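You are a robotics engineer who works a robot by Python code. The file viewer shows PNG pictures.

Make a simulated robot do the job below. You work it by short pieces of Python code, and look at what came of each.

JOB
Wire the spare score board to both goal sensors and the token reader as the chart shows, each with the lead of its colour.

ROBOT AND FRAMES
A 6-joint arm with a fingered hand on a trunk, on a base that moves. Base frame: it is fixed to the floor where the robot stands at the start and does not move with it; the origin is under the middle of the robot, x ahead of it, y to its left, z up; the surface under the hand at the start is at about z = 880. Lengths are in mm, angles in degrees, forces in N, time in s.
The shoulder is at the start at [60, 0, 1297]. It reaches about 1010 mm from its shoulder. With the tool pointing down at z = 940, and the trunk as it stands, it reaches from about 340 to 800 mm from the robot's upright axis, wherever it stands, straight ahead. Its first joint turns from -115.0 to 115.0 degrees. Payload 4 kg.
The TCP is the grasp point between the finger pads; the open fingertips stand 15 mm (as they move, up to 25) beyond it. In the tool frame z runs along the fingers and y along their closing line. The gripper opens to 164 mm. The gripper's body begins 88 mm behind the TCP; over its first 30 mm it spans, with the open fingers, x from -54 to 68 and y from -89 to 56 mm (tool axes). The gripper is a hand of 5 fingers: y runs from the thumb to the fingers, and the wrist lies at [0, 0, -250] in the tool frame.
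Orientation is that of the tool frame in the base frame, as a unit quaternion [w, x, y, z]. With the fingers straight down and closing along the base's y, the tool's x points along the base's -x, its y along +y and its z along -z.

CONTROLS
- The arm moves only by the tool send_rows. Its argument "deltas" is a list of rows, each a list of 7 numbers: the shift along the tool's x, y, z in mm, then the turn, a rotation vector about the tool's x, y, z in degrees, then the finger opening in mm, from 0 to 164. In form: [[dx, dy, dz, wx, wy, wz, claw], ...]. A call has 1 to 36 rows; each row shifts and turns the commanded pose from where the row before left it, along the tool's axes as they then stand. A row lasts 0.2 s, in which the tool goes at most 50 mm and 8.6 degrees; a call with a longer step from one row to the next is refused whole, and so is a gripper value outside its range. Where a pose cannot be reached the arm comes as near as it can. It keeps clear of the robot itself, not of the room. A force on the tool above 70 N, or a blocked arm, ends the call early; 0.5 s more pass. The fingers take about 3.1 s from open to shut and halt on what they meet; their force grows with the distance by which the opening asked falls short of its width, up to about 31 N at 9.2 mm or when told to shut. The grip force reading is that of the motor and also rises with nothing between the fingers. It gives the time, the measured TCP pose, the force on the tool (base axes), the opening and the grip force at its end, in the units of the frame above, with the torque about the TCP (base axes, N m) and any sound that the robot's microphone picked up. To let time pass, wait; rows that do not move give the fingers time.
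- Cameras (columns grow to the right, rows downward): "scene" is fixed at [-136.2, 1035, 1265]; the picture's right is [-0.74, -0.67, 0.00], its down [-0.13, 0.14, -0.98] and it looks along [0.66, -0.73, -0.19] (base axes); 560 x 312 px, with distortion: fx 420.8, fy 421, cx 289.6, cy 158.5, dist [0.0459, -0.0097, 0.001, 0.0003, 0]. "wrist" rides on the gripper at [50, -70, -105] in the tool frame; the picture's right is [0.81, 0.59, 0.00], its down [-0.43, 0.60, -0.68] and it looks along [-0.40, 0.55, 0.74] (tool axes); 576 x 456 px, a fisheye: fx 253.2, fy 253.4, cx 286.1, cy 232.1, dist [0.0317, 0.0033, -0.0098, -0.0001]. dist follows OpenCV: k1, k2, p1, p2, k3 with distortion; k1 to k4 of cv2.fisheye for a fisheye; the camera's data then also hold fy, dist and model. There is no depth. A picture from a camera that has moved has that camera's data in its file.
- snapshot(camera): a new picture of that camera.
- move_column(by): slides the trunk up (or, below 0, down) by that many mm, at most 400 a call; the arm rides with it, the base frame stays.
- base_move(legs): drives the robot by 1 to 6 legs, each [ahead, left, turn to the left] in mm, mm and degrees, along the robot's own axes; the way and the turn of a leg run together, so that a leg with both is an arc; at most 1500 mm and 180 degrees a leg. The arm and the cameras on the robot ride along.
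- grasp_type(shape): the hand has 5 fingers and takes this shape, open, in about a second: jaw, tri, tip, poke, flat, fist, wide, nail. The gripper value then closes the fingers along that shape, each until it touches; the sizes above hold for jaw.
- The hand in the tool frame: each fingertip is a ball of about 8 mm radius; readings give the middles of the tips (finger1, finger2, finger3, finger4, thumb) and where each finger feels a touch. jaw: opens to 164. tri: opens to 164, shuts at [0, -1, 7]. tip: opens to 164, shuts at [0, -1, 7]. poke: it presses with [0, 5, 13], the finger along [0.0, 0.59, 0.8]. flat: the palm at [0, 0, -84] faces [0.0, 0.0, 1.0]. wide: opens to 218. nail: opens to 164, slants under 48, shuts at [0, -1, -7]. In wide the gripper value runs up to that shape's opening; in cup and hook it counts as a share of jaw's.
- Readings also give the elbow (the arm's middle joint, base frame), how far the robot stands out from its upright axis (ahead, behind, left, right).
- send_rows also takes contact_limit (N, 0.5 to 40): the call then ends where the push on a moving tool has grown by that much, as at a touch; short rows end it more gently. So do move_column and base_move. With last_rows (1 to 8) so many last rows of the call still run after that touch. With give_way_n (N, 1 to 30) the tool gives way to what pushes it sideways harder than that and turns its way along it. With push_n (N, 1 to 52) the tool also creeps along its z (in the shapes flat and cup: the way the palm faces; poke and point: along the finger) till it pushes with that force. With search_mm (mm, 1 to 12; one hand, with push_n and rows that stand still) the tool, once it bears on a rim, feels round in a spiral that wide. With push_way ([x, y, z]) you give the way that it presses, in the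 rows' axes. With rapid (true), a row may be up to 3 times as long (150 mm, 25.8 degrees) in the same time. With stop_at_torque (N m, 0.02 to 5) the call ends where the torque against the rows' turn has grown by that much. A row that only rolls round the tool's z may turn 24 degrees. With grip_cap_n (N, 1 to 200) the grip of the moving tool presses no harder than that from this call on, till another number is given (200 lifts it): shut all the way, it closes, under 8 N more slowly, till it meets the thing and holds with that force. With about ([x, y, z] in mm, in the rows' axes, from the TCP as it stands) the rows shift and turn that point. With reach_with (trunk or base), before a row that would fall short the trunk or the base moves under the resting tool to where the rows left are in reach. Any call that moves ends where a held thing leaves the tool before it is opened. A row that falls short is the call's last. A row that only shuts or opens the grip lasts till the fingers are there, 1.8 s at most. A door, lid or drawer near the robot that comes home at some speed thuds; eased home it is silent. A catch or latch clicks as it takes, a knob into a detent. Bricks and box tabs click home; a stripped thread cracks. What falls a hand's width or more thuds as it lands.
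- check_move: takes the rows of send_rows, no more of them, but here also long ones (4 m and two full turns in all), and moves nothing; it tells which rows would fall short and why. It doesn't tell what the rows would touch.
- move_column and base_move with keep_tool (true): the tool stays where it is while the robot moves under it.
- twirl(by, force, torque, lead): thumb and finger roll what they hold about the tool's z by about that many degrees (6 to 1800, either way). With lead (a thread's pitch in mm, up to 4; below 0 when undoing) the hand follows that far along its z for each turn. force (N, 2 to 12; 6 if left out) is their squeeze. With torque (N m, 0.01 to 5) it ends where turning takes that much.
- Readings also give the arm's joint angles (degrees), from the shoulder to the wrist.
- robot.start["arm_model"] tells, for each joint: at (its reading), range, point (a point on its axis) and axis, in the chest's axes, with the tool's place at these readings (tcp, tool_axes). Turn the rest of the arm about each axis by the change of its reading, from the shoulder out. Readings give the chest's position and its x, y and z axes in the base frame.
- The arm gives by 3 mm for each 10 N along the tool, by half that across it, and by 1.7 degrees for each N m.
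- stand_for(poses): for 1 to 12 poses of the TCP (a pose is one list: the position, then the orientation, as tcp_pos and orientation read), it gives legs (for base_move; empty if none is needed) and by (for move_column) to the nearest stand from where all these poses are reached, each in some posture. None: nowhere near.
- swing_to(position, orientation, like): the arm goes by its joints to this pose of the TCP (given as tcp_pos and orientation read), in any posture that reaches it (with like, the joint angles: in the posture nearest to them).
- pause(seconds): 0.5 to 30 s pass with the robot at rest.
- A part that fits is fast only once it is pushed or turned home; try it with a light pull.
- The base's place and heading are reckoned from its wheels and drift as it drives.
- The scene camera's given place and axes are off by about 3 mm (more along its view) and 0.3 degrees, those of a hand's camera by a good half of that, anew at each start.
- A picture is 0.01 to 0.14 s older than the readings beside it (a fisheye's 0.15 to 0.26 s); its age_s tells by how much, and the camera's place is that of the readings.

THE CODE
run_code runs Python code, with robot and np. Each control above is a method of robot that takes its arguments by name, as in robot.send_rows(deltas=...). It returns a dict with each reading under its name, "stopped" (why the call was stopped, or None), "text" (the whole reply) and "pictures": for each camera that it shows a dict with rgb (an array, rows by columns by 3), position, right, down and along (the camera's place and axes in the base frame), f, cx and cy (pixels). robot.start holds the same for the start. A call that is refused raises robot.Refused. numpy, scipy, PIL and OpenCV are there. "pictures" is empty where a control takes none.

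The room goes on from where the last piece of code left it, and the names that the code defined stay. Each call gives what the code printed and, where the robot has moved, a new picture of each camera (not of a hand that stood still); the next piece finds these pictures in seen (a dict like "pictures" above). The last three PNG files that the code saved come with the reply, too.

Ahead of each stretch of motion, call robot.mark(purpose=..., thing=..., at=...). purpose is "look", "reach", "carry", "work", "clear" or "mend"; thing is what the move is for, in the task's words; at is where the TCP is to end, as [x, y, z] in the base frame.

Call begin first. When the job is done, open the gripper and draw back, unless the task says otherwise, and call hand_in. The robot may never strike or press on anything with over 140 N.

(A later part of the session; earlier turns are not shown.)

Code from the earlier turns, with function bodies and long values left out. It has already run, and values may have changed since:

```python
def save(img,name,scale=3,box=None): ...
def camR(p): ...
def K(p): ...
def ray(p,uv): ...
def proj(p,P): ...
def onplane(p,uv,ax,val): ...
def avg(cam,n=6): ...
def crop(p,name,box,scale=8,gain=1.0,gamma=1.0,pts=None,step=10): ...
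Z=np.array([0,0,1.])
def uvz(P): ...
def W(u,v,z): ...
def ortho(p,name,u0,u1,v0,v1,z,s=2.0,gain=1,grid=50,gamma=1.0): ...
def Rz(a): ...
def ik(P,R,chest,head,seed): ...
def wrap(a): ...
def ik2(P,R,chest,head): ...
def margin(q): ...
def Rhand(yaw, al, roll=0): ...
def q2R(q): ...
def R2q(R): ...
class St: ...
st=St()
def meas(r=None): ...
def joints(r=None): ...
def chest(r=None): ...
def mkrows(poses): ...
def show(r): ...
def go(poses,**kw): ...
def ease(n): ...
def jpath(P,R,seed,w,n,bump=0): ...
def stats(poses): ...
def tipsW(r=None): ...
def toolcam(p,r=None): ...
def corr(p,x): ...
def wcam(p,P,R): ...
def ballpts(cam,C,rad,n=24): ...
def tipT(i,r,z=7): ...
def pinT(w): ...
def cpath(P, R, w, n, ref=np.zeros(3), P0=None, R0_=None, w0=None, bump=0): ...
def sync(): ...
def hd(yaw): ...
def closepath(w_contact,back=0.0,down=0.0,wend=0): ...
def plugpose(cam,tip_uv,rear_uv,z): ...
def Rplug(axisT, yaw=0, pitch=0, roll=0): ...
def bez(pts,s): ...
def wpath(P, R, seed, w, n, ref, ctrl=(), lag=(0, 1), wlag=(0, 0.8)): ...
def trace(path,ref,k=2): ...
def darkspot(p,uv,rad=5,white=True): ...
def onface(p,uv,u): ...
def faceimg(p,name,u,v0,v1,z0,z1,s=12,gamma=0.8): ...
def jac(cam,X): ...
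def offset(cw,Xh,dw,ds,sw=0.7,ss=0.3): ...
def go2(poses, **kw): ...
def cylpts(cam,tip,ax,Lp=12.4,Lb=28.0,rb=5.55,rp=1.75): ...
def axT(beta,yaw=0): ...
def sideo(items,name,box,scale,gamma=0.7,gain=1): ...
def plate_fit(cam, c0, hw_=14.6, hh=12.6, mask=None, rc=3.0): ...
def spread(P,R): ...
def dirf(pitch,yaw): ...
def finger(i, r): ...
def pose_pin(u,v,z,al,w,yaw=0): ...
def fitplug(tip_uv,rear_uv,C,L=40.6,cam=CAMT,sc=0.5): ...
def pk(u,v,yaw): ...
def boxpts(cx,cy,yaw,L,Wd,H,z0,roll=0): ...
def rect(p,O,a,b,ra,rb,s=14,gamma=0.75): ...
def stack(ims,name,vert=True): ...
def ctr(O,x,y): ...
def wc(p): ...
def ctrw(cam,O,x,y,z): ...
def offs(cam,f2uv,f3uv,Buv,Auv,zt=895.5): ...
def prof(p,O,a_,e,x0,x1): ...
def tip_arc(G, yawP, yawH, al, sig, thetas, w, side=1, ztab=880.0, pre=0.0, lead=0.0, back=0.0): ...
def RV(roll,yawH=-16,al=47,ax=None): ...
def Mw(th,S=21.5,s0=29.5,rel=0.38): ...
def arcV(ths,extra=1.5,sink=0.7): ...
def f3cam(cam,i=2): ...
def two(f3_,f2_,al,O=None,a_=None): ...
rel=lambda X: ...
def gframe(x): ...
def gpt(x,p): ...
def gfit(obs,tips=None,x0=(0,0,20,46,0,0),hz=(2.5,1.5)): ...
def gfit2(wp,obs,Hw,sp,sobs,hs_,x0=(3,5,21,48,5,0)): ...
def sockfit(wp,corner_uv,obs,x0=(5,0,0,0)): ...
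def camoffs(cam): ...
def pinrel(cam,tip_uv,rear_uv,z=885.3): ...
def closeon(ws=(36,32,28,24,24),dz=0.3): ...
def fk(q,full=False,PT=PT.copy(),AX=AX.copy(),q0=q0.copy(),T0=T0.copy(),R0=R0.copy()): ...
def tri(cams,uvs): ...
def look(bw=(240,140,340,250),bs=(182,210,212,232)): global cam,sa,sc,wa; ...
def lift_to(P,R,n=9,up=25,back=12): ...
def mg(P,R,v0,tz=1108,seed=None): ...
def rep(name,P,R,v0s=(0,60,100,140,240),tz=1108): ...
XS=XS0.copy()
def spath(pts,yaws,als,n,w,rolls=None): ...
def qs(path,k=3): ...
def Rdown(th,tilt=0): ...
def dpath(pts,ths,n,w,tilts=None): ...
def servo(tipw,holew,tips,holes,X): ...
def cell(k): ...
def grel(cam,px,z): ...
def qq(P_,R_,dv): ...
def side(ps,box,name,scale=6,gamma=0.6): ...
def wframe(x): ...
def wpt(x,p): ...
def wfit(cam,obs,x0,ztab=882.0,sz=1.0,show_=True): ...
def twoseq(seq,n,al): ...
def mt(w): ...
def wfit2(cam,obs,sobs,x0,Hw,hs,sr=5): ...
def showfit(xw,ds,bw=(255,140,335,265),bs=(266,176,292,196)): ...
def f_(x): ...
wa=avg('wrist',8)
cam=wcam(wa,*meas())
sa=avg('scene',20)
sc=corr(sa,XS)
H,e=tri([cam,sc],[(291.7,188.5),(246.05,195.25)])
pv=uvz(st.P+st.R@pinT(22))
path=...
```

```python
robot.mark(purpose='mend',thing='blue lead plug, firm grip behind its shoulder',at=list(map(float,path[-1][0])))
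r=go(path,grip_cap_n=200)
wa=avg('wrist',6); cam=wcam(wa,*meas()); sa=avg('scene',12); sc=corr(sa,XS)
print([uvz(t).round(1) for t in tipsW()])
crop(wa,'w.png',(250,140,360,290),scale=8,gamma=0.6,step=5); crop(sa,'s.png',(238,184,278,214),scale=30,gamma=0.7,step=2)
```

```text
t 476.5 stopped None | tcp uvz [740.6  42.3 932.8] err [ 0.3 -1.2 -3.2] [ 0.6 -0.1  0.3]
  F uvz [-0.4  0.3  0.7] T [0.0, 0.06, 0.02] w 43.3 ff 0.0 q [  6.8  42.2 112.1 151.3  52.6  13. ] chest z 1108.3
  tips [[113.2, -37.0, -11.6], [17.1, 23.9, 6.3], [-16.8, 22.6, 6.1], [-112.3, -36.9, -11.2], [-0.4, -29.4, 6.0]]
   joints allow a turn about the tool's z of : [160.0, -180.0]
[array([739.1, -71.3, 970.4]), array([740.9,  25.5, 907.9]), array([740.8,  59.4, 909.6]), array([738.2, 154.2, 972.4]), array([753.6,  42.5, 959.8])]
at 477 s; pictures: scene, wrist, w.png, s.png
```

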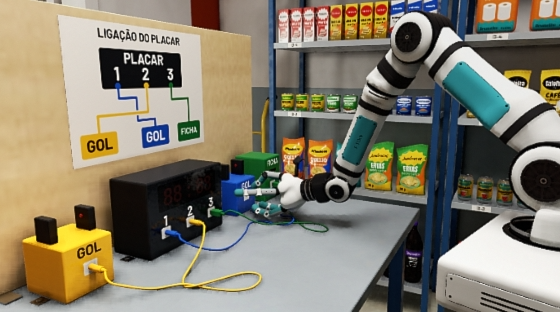

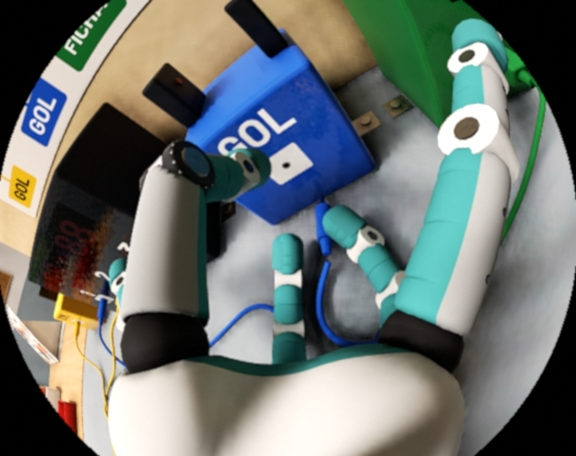

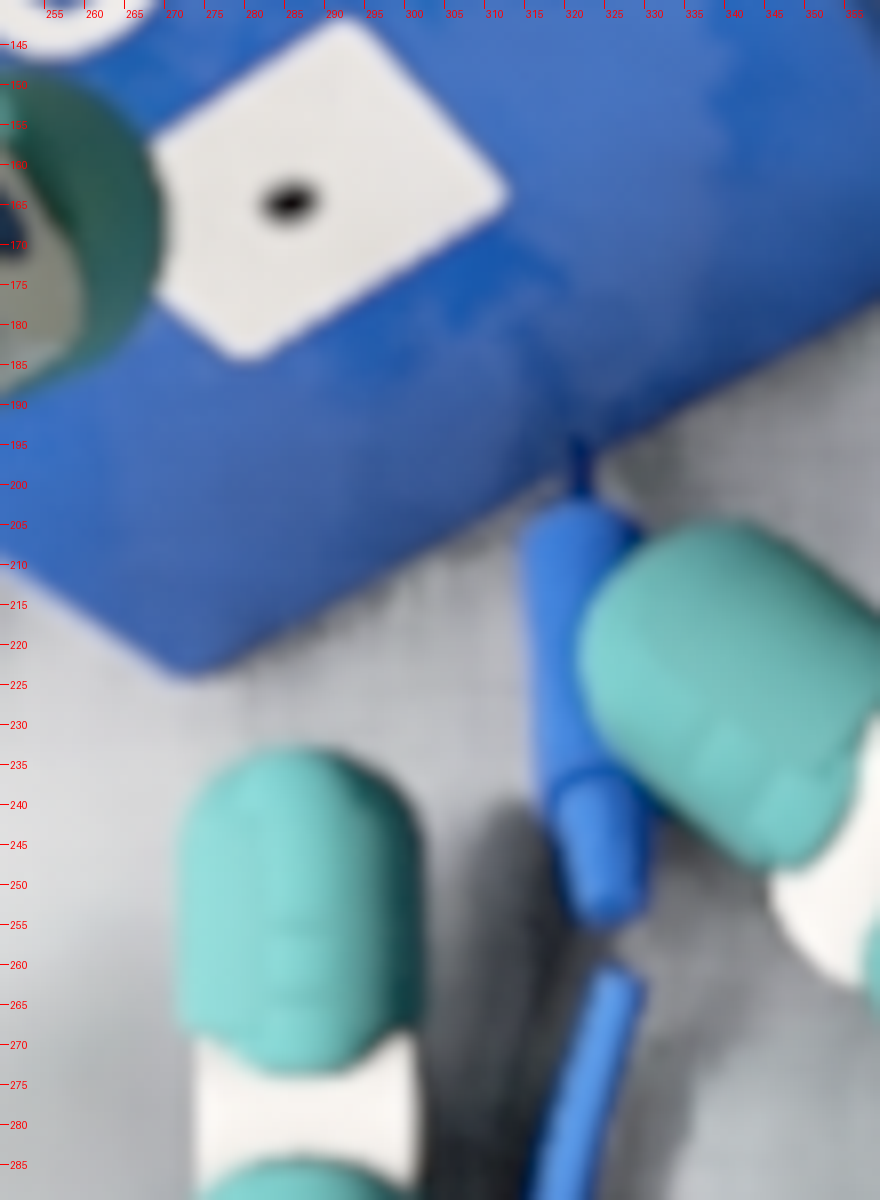

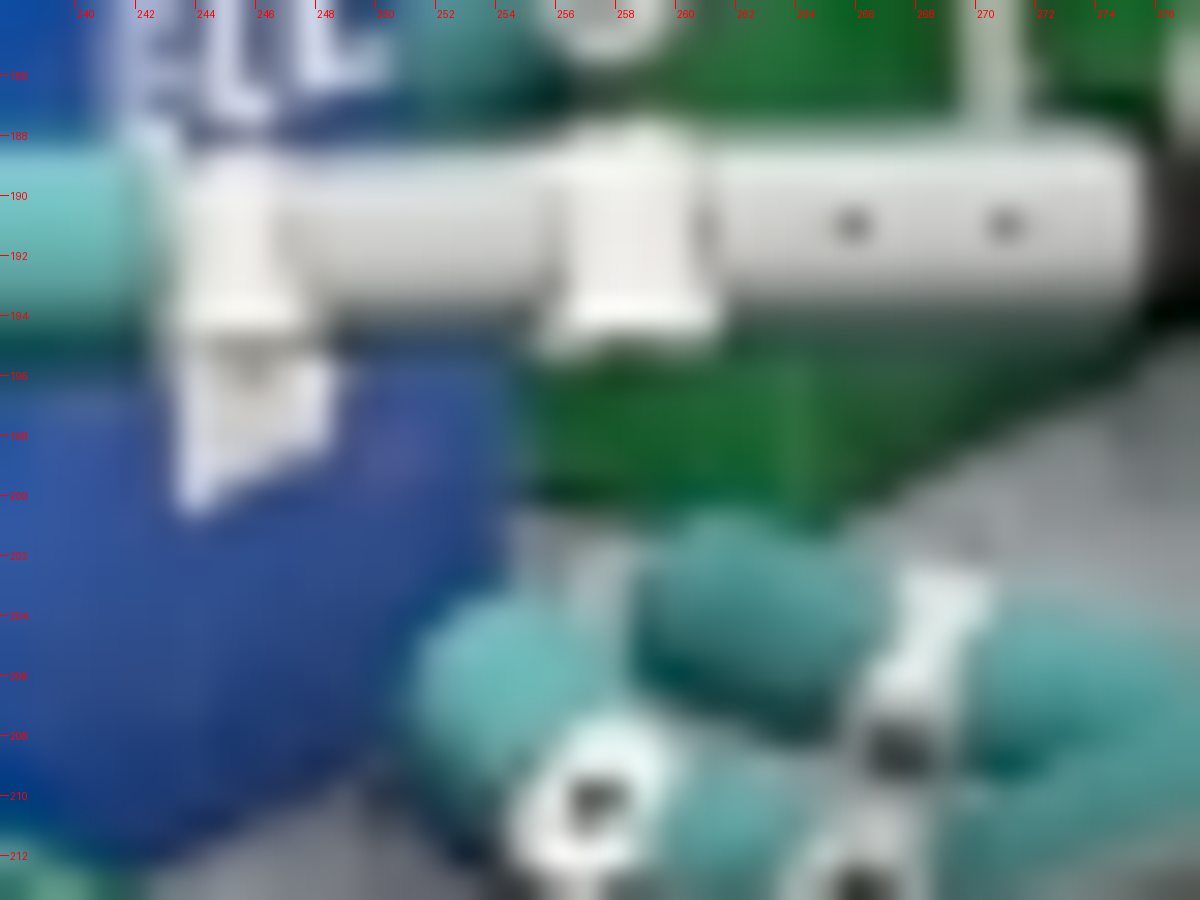

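```python
ah,lf,yaw=pinrel(cam,(322,193.5),(324,238.5))
print(uvz(onplane(cam,[(322.3,205)],2,885.5)[0]).round(1),uvz(onplane(cam,[(325,253)],2,885.5)[0]).round(1))
H,e=tri([cam,sc],[(285.8,164.8),(246.05,195.25)]); print('hole',uvz(H).round(1),e)
print('box foot',[uvz(x).round(1) for x in onplane(cam,[(273,224.5),(321,197),(359,178)],2,880)])
im=ortho(cam,None,600,800,-40,140,884,s=4.5,grid=20,gamma=0.7)
im2=ortho(sc,None,520,800,-60,200,883,s=3.2,grid=20,gamma=0.8)
stack([im,im2],'o.png',vert=False)
crop(sa,'s.png',(240,196,330,236),scale=14,gamma=0.7,step=5)
```

```text
tip [788.2  34.8 885.3] rear [750.   43.1 885.3] yaw -12.4 len 39.1
pinch ahead of rear -8.7 left -3.6 z 908.3
[777.6  37.2 885.5] [739.   45.  885.5]
hole [785.6  38.6 928.1] [array([0.8, 1. ]), array([-0.2, -0.3])]
box foot [array([790.,  87., 880.]), array([790.4,  38.1, 880. ]), array([788.4,   4.2, 880. ])]
at 477 s; pictures: o.png, s.png
```

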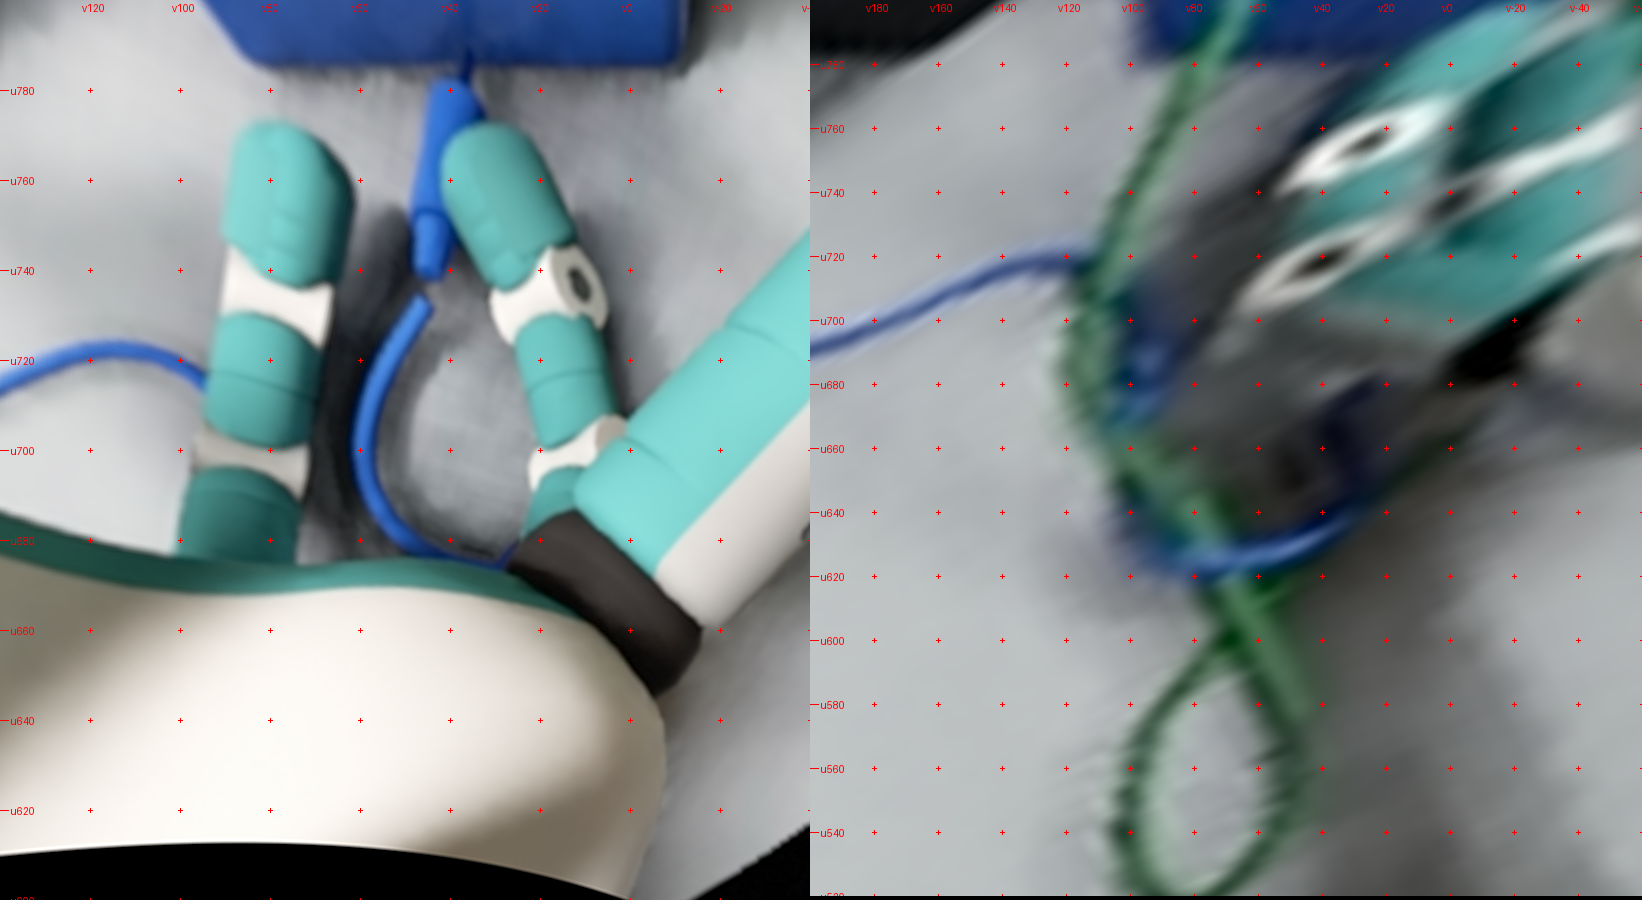

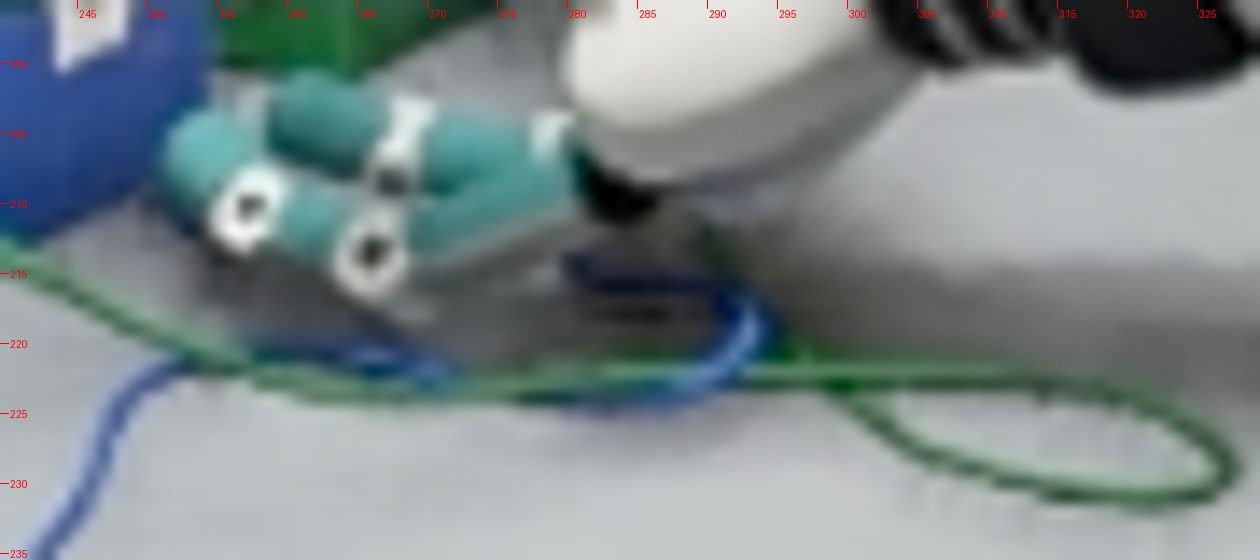

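```python
tip,rear,yaw=plugpose(cam,(322,193.5),(324,238.5),885.5); a_=hd(yaw); off=camoffs(cam); print(uvz(off))
G=rear-a_*7.5-off; g=uvz(G); print(g.round(1))
R=Rhand(-2,43.5); Gc=W(g[0]-1.6,g[1]+0.3,903)
path=cpath(Gc-R@pinT(31),R,31,7,ref=pinT(31),P0=st.P+st.R@(pinT(42)-pinT(31)))
ws=[39,35.5,31,31,31,31,31]
path=[(p+r_@(pinT(31)-pinT(w_)),r_,w_) for (p,r_,_),w_ in zip(path,ws)]
stats(path); qs(path,2); trace(path,pinT(31),1)
print([uvz(p+r_@np.array([0,-(w_/2+8),6.5])).round(1) for p,r_,w_ in path])
robot.mark(purpose='mend',thing='free plug of the blue lead, pick it up again',at=list(map(float,W(g[0],g[1],890)-R@pinT(31))))
r=go(path)
wa=avg('wrist',6); cam=wcam(wa,*meas())
print([uvz(t).round(1) for t in tipsW()])
crop(wa,'w.png',(255,140,365,280),scale=8,gamma=0.6,step=5)
```

```text
tip [788.   34.7 885.5] rear [749.9  43.  885.5] yaw -12.4 len 39.0
[-0.76525394 -1.10840102  0.        ]
[743.3  45.7 885.5]
n 7 max step 3.7 5.5
[  6.  40. 111. 150.  43.  15.] 14 0.0
[  4.  37. 108. 142.  27.  25.] 22 0.0
[  3.  36. 103. 115.  14.  53.] 44 0.0
[  3.  37. 102. 106.  12.  62.] 45 0.0
least 12
[742.  44. 914.] dip 16.0 yaw -0.0 roll -0.0 f1 [740. -70. 973.] f4 [740. 157. 973.] 39
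[742.  44. 911.] dip 21.0 yaw -0.0 roll -0.0 f1 [744. -69. 970.] f4 [746. 157. 970.] 36
[741.  45. 908.] dip 26.0 yaw -1.0 roll -0.0 f1 [748. -69. 966.] f4 [752. 157. 966.] 31
[742.  45. 906.] dip 32.0 yaw -1.0 roll -0.0 f1 [753. -69. 963.] f4 [758. 158. 964.] 31
[742.  46. 905.] dip 37.0 yaw -2.0 roll -0.0 f1 [758. -68. 960.] f4 [764. 158. 960.] 31
[742.  46. 903.] dip 42.0 yaw -2.0 roll -0.0 f1 [762. -68. 957.] f4 [769. 158. 957.] 31
[742.  46. 903.] dip 44.0 yaw -2.0 roll -0.0 f1 [763. -68. 956.] f4 [771. 158. 956.] 31
[array([754.5,  43.6, 959. ]), array([757.3,  43.9, 953.4]), array([759.8,  44.2, 946.4]), array([763.5,  44.5, 942.8]), array([767. ,  44.8, 938.9]), array([769.7,  45. , 935.4]), array([770.6,  45. , 934.2])]
t 478.5 stopped None | tcp uvz [749.2  44.8 917.4] err [-0.6 -1.  -4.2] [ 0.4 -0.   0.3]
  F uvz [ 0.1 -0.  -0.5] T [-0.01, 0.01, 0.01] w 32.0 ff 0.1 q [  3.1  36.7 102.  107.4  13.5  60.4] chest z 1108.2
  tips [[113.2, -37.0, -11.6], [14.2, 19.2, 6.0], [-12.8, 18.9, 6.6], [-108.3, -34.5, -7.1], [-0.1, -22.8, 6.1]]
   joints allow a turn about the tool's z of : [110.0, -230.0]
[array([762.7, -69.1, 951.5]), array([739.9,  31. , 899.2]), array([741.4,  57.9, 899.2]), array([770.9, 152.3, 948.1]), array([769.2,  44.2, 929.8])]
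at 478 s; pictures: scene, wrist, w.png
```

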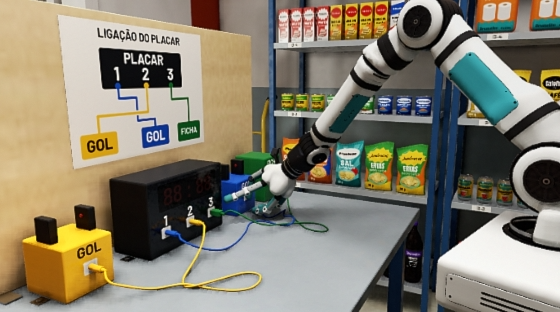

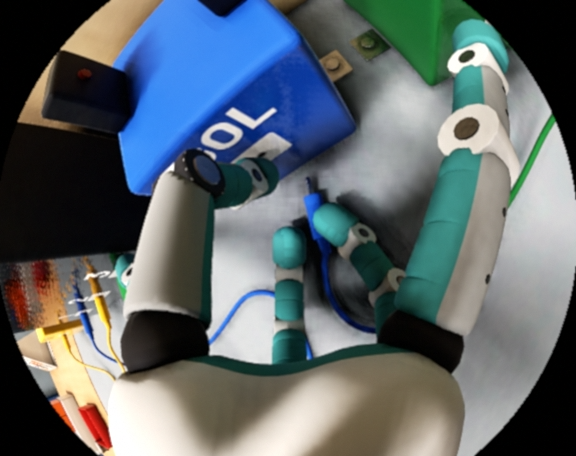

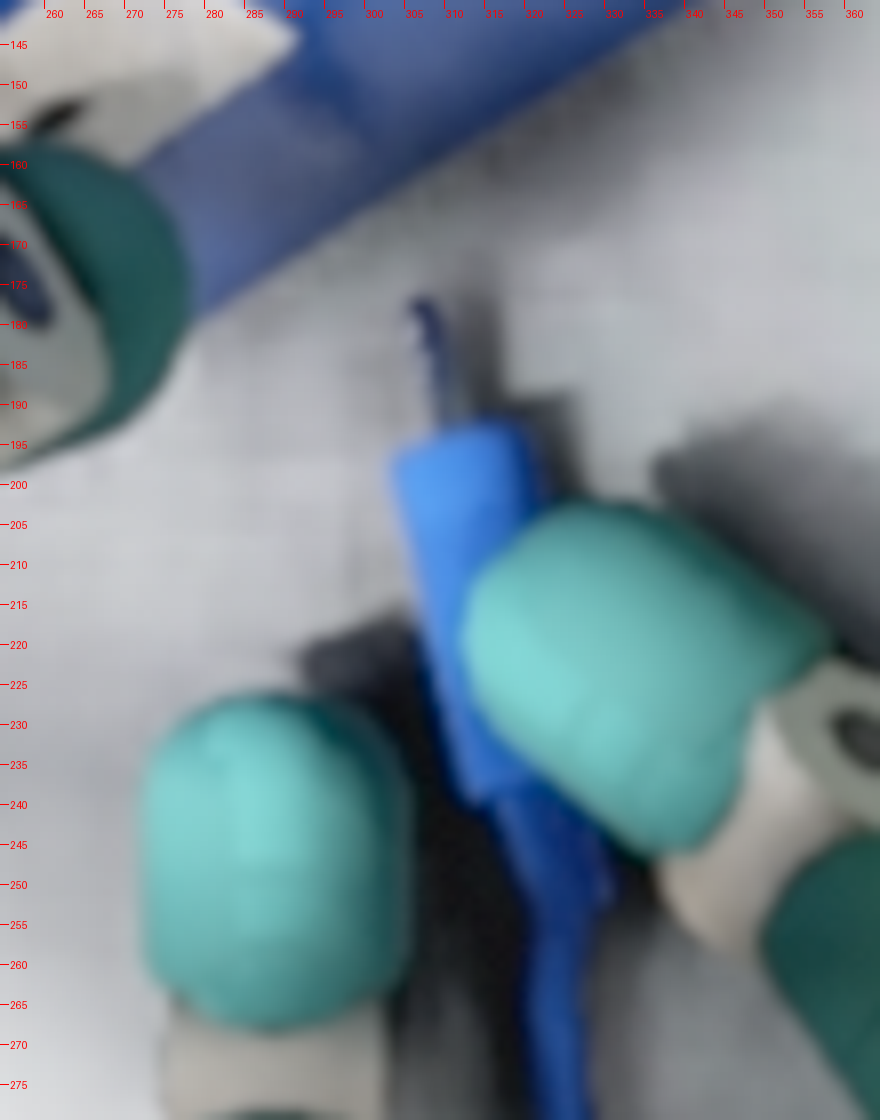

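```python
print(robot.snapshot(camera='wrist')['pictures']['wrist'].get('age_s'))
ah,lf,yaw=pinrel(cam,(306.8,177),(319.5,236.5),885.5)
print(uvz(onplane(cam,[(311.8,196)],2,885.5)[0]).round(1),uvz(onplane(cam,[(325,252)],2,885.5)[0]).round(1))
print('box foot',[uvz(x).round(1) for x in onplane(cam,[(280,179.5),(335,144)],2,880)])
sa=avg('scene',12); sc=corr(sa,XS); wa=avg('wrist',6); cam=wcam(wa,*meas())
im=ortho(cam,None,600,800,-40,140,884,s=4.5,grid=20,gamma=0.7)
im2=ortho(sc,None,520,800,-60,200,883,s=3.2,grid=20,gamma=0.8)
stack([im,im2],'o.png',vert=False)
crop(sa,'s.png',(205,186,300,236),scale=14,gamma=0.7,step=5)
```

```text
0.242
tip [774.   32.8 885.5] rear [735.6  43.6 885.5] yaw -15.7 len 39.9
pinch ahead of rear 4.6 left 2.0 z 898.8
[761.1  35.9 885.5] [725.1  44.9 885.5]
box foot [array([785.3,  52.4, 880. ]), array([785. ,   6.2, 880. ])]
at 478 s; pictures: o.png, s.png
```

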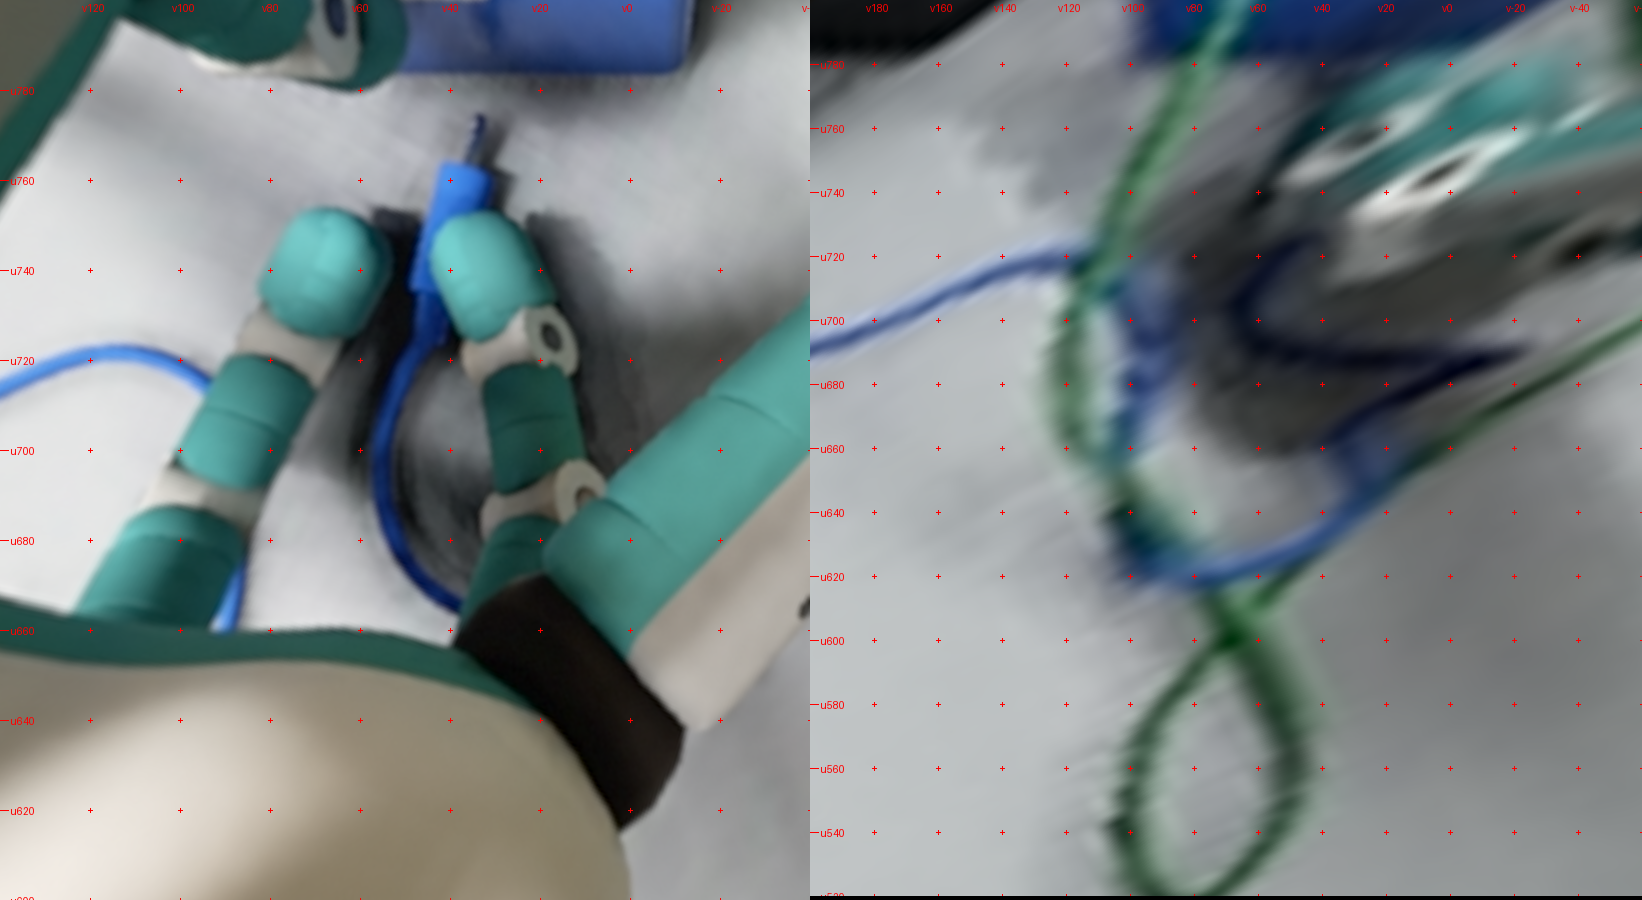

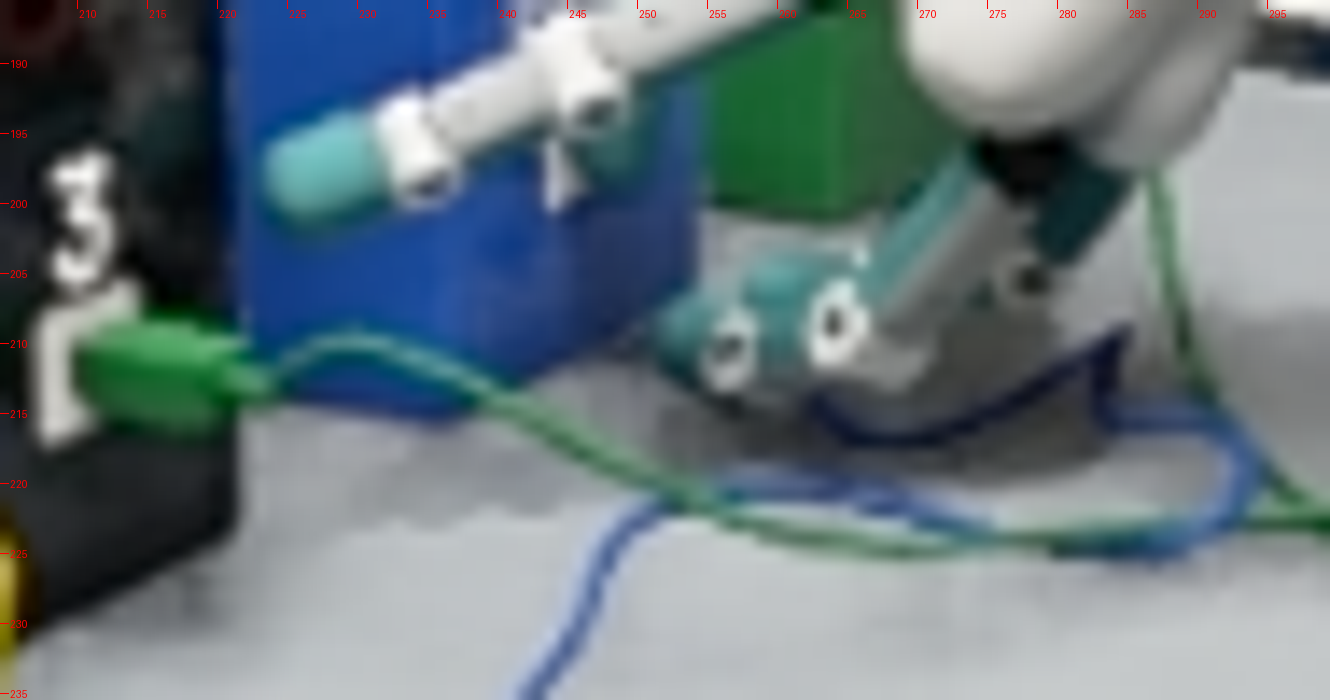

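```python
a_=hd(yaw); b_=np.cross(Z,a_)
G=st.P+st.R@pinT(31)+a_*(-7-ah)-b_*lf-Z*4.5; R=Rhand(-10.5,44.5)
path=cpath(G-R@pinT(31),R,31,4,ref=pinT(31),bump=1.5); stats(path); qs(path,2); trace(path,pinT(31),2)
r=go(path)
wa=avg('wrist',6); cam=wcam(wa,*meas())
print([uvz(t).round(1) for t in tipsW()])
crop(wa,'w.png',(255,140,365,280),scale=8,gamma=0.55,step=5)
```

```text
n 4 max step 4.5 2.9
[  1.  36. 103. 118.   9.  54.] 44 0.0
[  0.  35. 105. 141.   6.  35.] 23 0.0
least 23
[736.  47. 902.] dip 44.0 yaw -6.0 roll -0.0 f1 [749. -69. 955.] f4 [774. 156. 955.] 31
[730.  47. 898.] dip 45.0 yaw -10.0 roll 0.0 f1 [735. -69. 951.] f4 [776. 154. 951.] 31
t 479.9 stopped None | tcp uvz [737.9  44.2 914.2] err [-0.3 -1.6 -2.8] [ 0.4 -0.   0.3]
  F uvz [-0.  -0.8  1.1] T [-0.05, 0.01, 0.03] w 32.0 ff 0.0 q [  0.6  35.1 104.9 138.9   7.3  36.8] chest z 1108.2
  tips [[113.2, -37.0, -11.6], [14.2, 19.2, 6.0], [-12.8, 18.9, 6.6], [-108.3, -34.5, -7.1], [-0.1, -22.8, 6.1]]
   joints allow a turn about the tool's z of : [140.0, -210.0]
[array([735.1, -70.5, 947.9]), array([726.4,  32. , 896.2]), array([731.8,  58.5, 896.2]), array([775.9, 147.2, 944.6]), array([757.9,  40.6, 926.2])]
at 480 s; pictures: scene, wrist, w.png
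```

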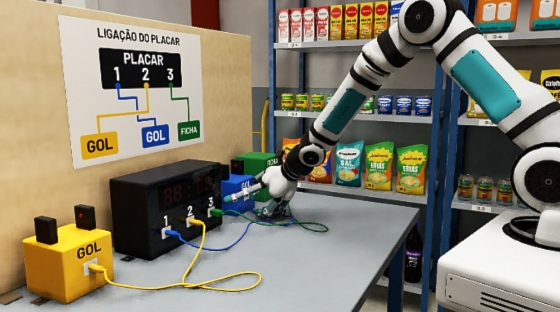

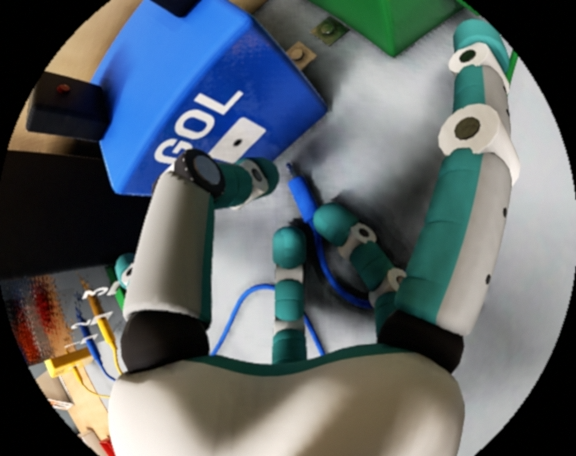

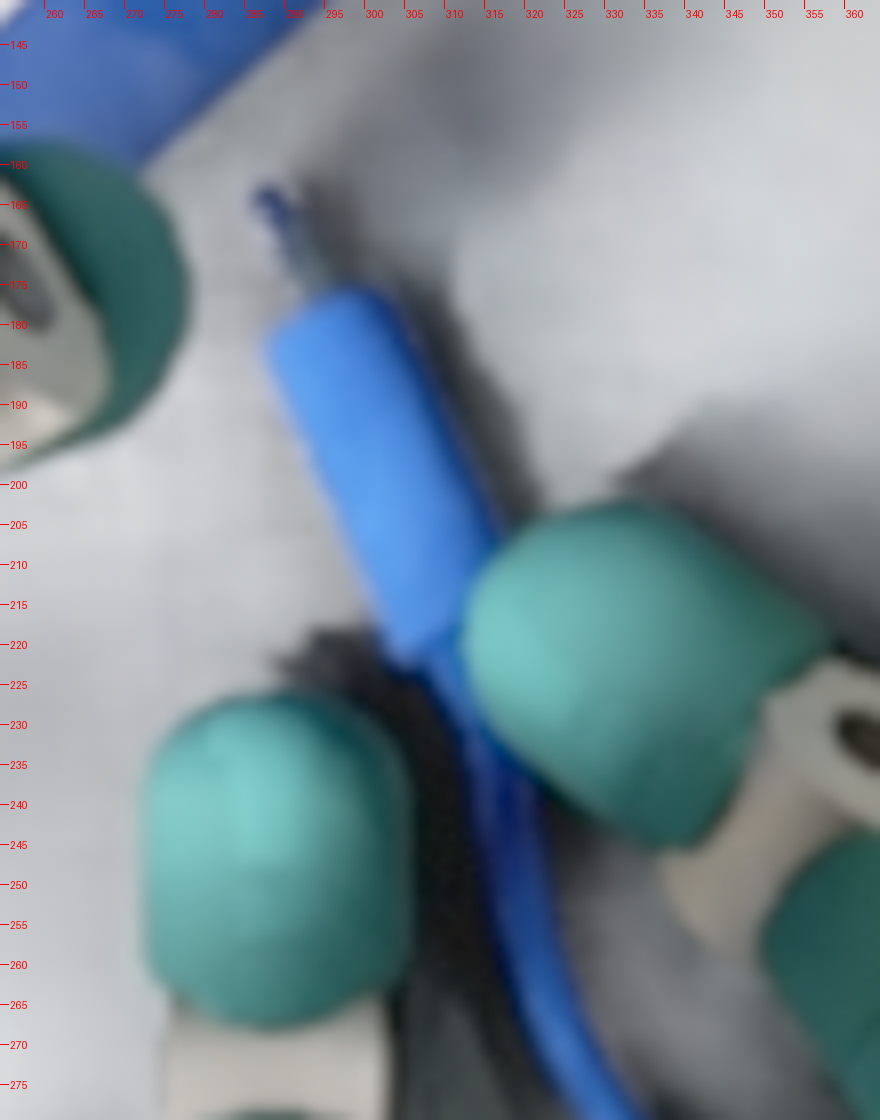

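```python
ah,lf,yaw=pinrel(cam,(287.5,162.5),(311,218.3),885.5); a_=hd(yaw); b_=np.cross(Z,a_)
dd=a_*(-6.5-ah)-b_*lf; print(uvz(dd).round(1))
r=go2([(st.P-Z*k+dd*min(k/3,1),st.R,31) for k in (3,5,6.7,8.4)],contact_limit=2.5)
print([uvz(t).round(1) for t in tipsW()])
wa=avg('wrist',4); cam=wcam(wa,*meas()); p1=wa
crop(wa,'w.png',(255,140,365,280),scale=8,gamma=0.55,step=5)
```

```text
tip [775.5  32.5 885.5] rear [735.9  42.  885.5] yaw -13.4 len 40.8
pinch ahead of rear -7.4 left 1.4 z 895.7
[ 0.6 -1.6  0. ]
t 481.4 stopped None | tcp uvz [738.5  42.7 906.6] err [-0.3 -1.5 -2. ] [ 0.4 -0.   0.3]
  F uvz [-0.5 -0.5  1.7] T [-0.03, 0.03, -0.01] w 31.4 ff 0.0 q [  0.8  36.2 104.4 140.9   7.8  34.6] chest z 1108.3
  tips [[113.2, -37.0, -11.6], [13.1, 17.8, 6.4], [-12.8, 18.1, 5.5], [-108.3, -34.5, -7.1], [-0.1, -22.8, 6.1]]
   touch : [None, [13.0, 25.0, 10.7], [-11.8, 25.9, 11.4], None, None]
   joints allow a turn about the tool's z of : [140.0, -210.0]
[array([735.7, -72.1, 940.3]), array([728.4,  31.3, 889.3]), array([732.2,  57. , 889.9]), array([776.5, 145.7, 937. ]), array([758.5,  39.1, 918.6])]
at 481 s; pictures: scene, wrist, w.png
```

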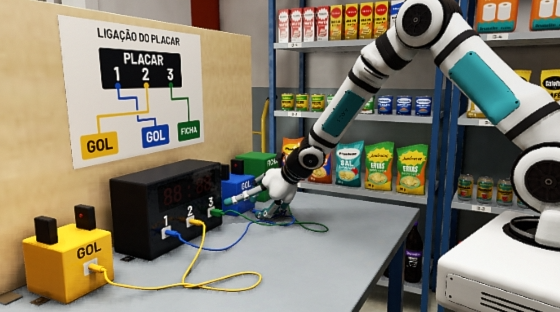

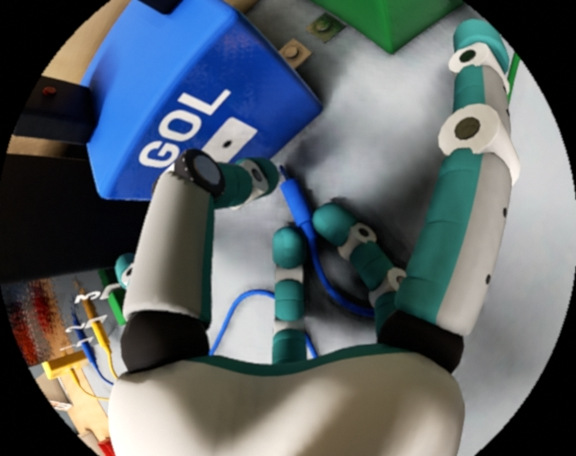

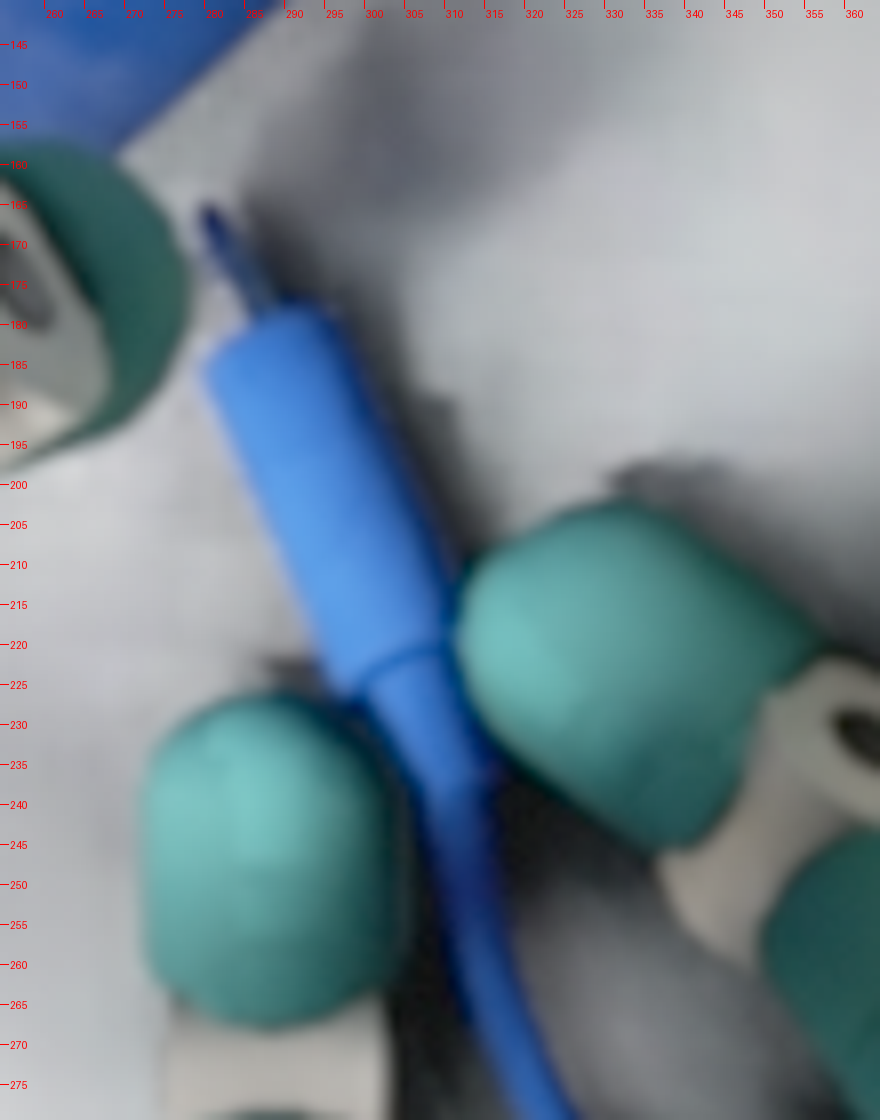

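```python
G=st.P+st.R@pinT(31)
r=go([(G-st.R@pinT(wp),st.R,w_) for wp,w_ in [(27.5,27.5),(24,24),(20.5,20.5),(17,17),(15,12),(15,12),(15,12)]],grip_cap_n=8)
print([uvz(t).round(1) for t in tipsW()])
wa=avg('wrist',3); cam=wcam(wa,*meas())
side([p1,wa],(260,150,345,270),'w.png',8,0.55)
```

```text
t 488.1 stopped None | tcp uvz [735.2  45.1 901.9] err [ 0.9  0.  -2.1] [ 0.4 -0.   0.3]
  F uvz [-0.3  0.4 -0.2] T [0.01, -0.01, -0.04] w 17.9 ff 8.2 q [  0.8  36.2 105.3 144.7   8.6  30.8] chest z 1108.2
  tips [[89.1, -28.9, 5.5], [10.1, 7.6, 4.0], [-9.5, 9.0, 4.0], [-89.1, -28.8, 4.9], [0.8, -9.4, 2.6]]
   mean force : [-0.1, 0.31, -0.26]
   touch : [None, [2.9, 8.6, 5.4], [-2.1, 9.8, 5.7], None, None]
   joints allow a turn about the tool's z of : [140.0, -200.0]
[array([743.1, -47. , 918.1]), array([731. ,  35.6, 893.6]), array([733.5,  55.1, 892.7]), array([774.3, 128.4, 919.7]), array([743.4,  42.8, 906.8])]
at 490 s; pictures: scene, wrist, t.png, w.png
```

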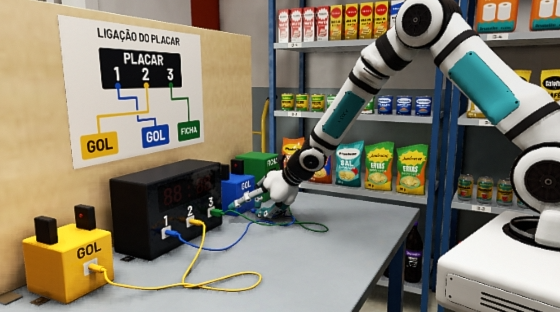

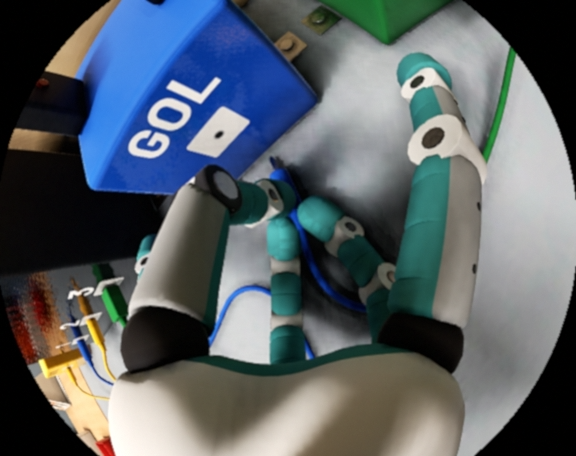

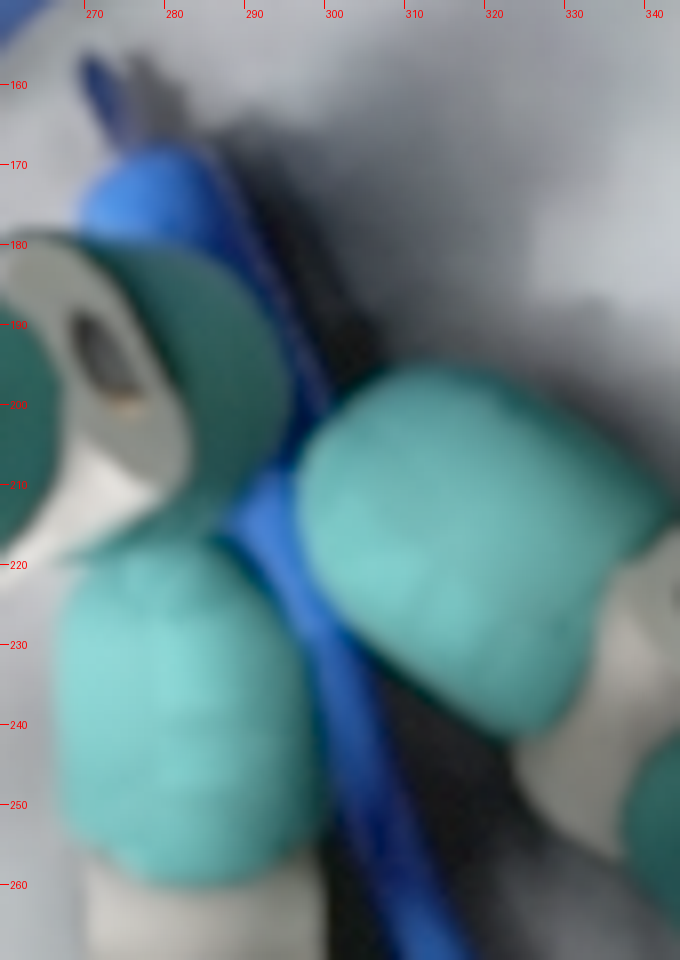

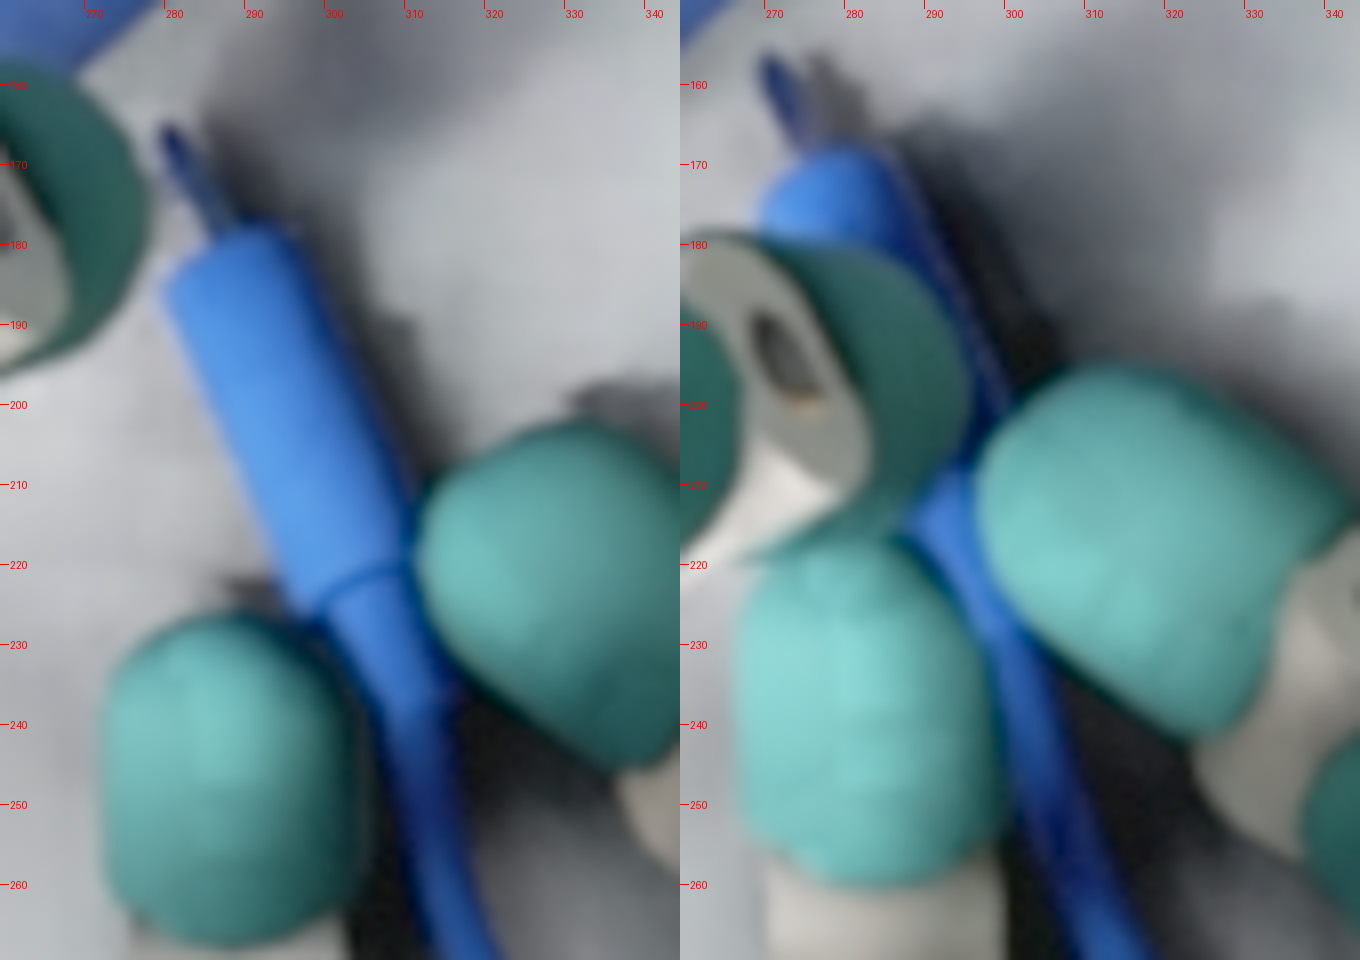

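```python
MT=np.array([0.3,8.3,4.0]); G0=st.P+st.R@MT; print(uvz(G0).round(1))
path=[]
for du,dv,dz,yw in [(-0.8,0,2,-10.2),(-2.8,-0.5,6,-9.2),(-5,-1.2,10.5,-8)]:
    R_=Rhand(yw,44.5); path.append((G0+W(du,dv,dz)-R_@MT,R_,12))
robot.mark(purpose='carry',thing='blue lead plug to the blue goal sensor',at=list(map(float,W(731,39,934)-Rhand(2.5,44.5)@MT)))
p1=wa
r=go(path)
wa=avg('wrist',2); cam=wcam(wa,*meas()); sa=avg('scene',3); sc=corr(sa,XS)
side([p1,wa],(255,145,335,265),'w.png',8,0.55); crop(sa,'s.png',(238,192,274,220),scale=30,gamma=0.6,step=2)
print([uvz(t).round(1) for t in tipsW()])
```

```text
[731.4  45.3 895.2]
t 491.7 stopped None | tcp uvz [729.6  44.1 911.5] err [ 0.3  0.1 -3. ] [0.3 0.1 0.1]
  F uvz [-0.  -0.8  0.2] T [0.03, -0.02, 0.0] w 17.9 ff 7.6 q [  1.7  34.6 106.1 129.1   9.3  43.8] chest z 1108.2
  tips [[89.1, -28.9, 5.5], [10.1, 7.6, 4.0], [-9.5, 9.0, 4.0], [-89.1, -28.8, 4.9], [0.8, -9.4, 2.6]]
   touch : [None, [4.1, 9.3, 6.5], [-3.4, 9.2, 5.6], None, None]
   joints allow a turn about the tool's z of : [130.0, -220.0]
[array([741.3, -47.6, 927.8]), array([725.8,  34.4, 903.2]), array([727.5,  54. , 902.3]), array([765.4, 129. , 929.1]), array([737.9,  42.1, 916.4])]
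at 495 s; pictures: scene, wrist, t.png, w.png, s.png
```

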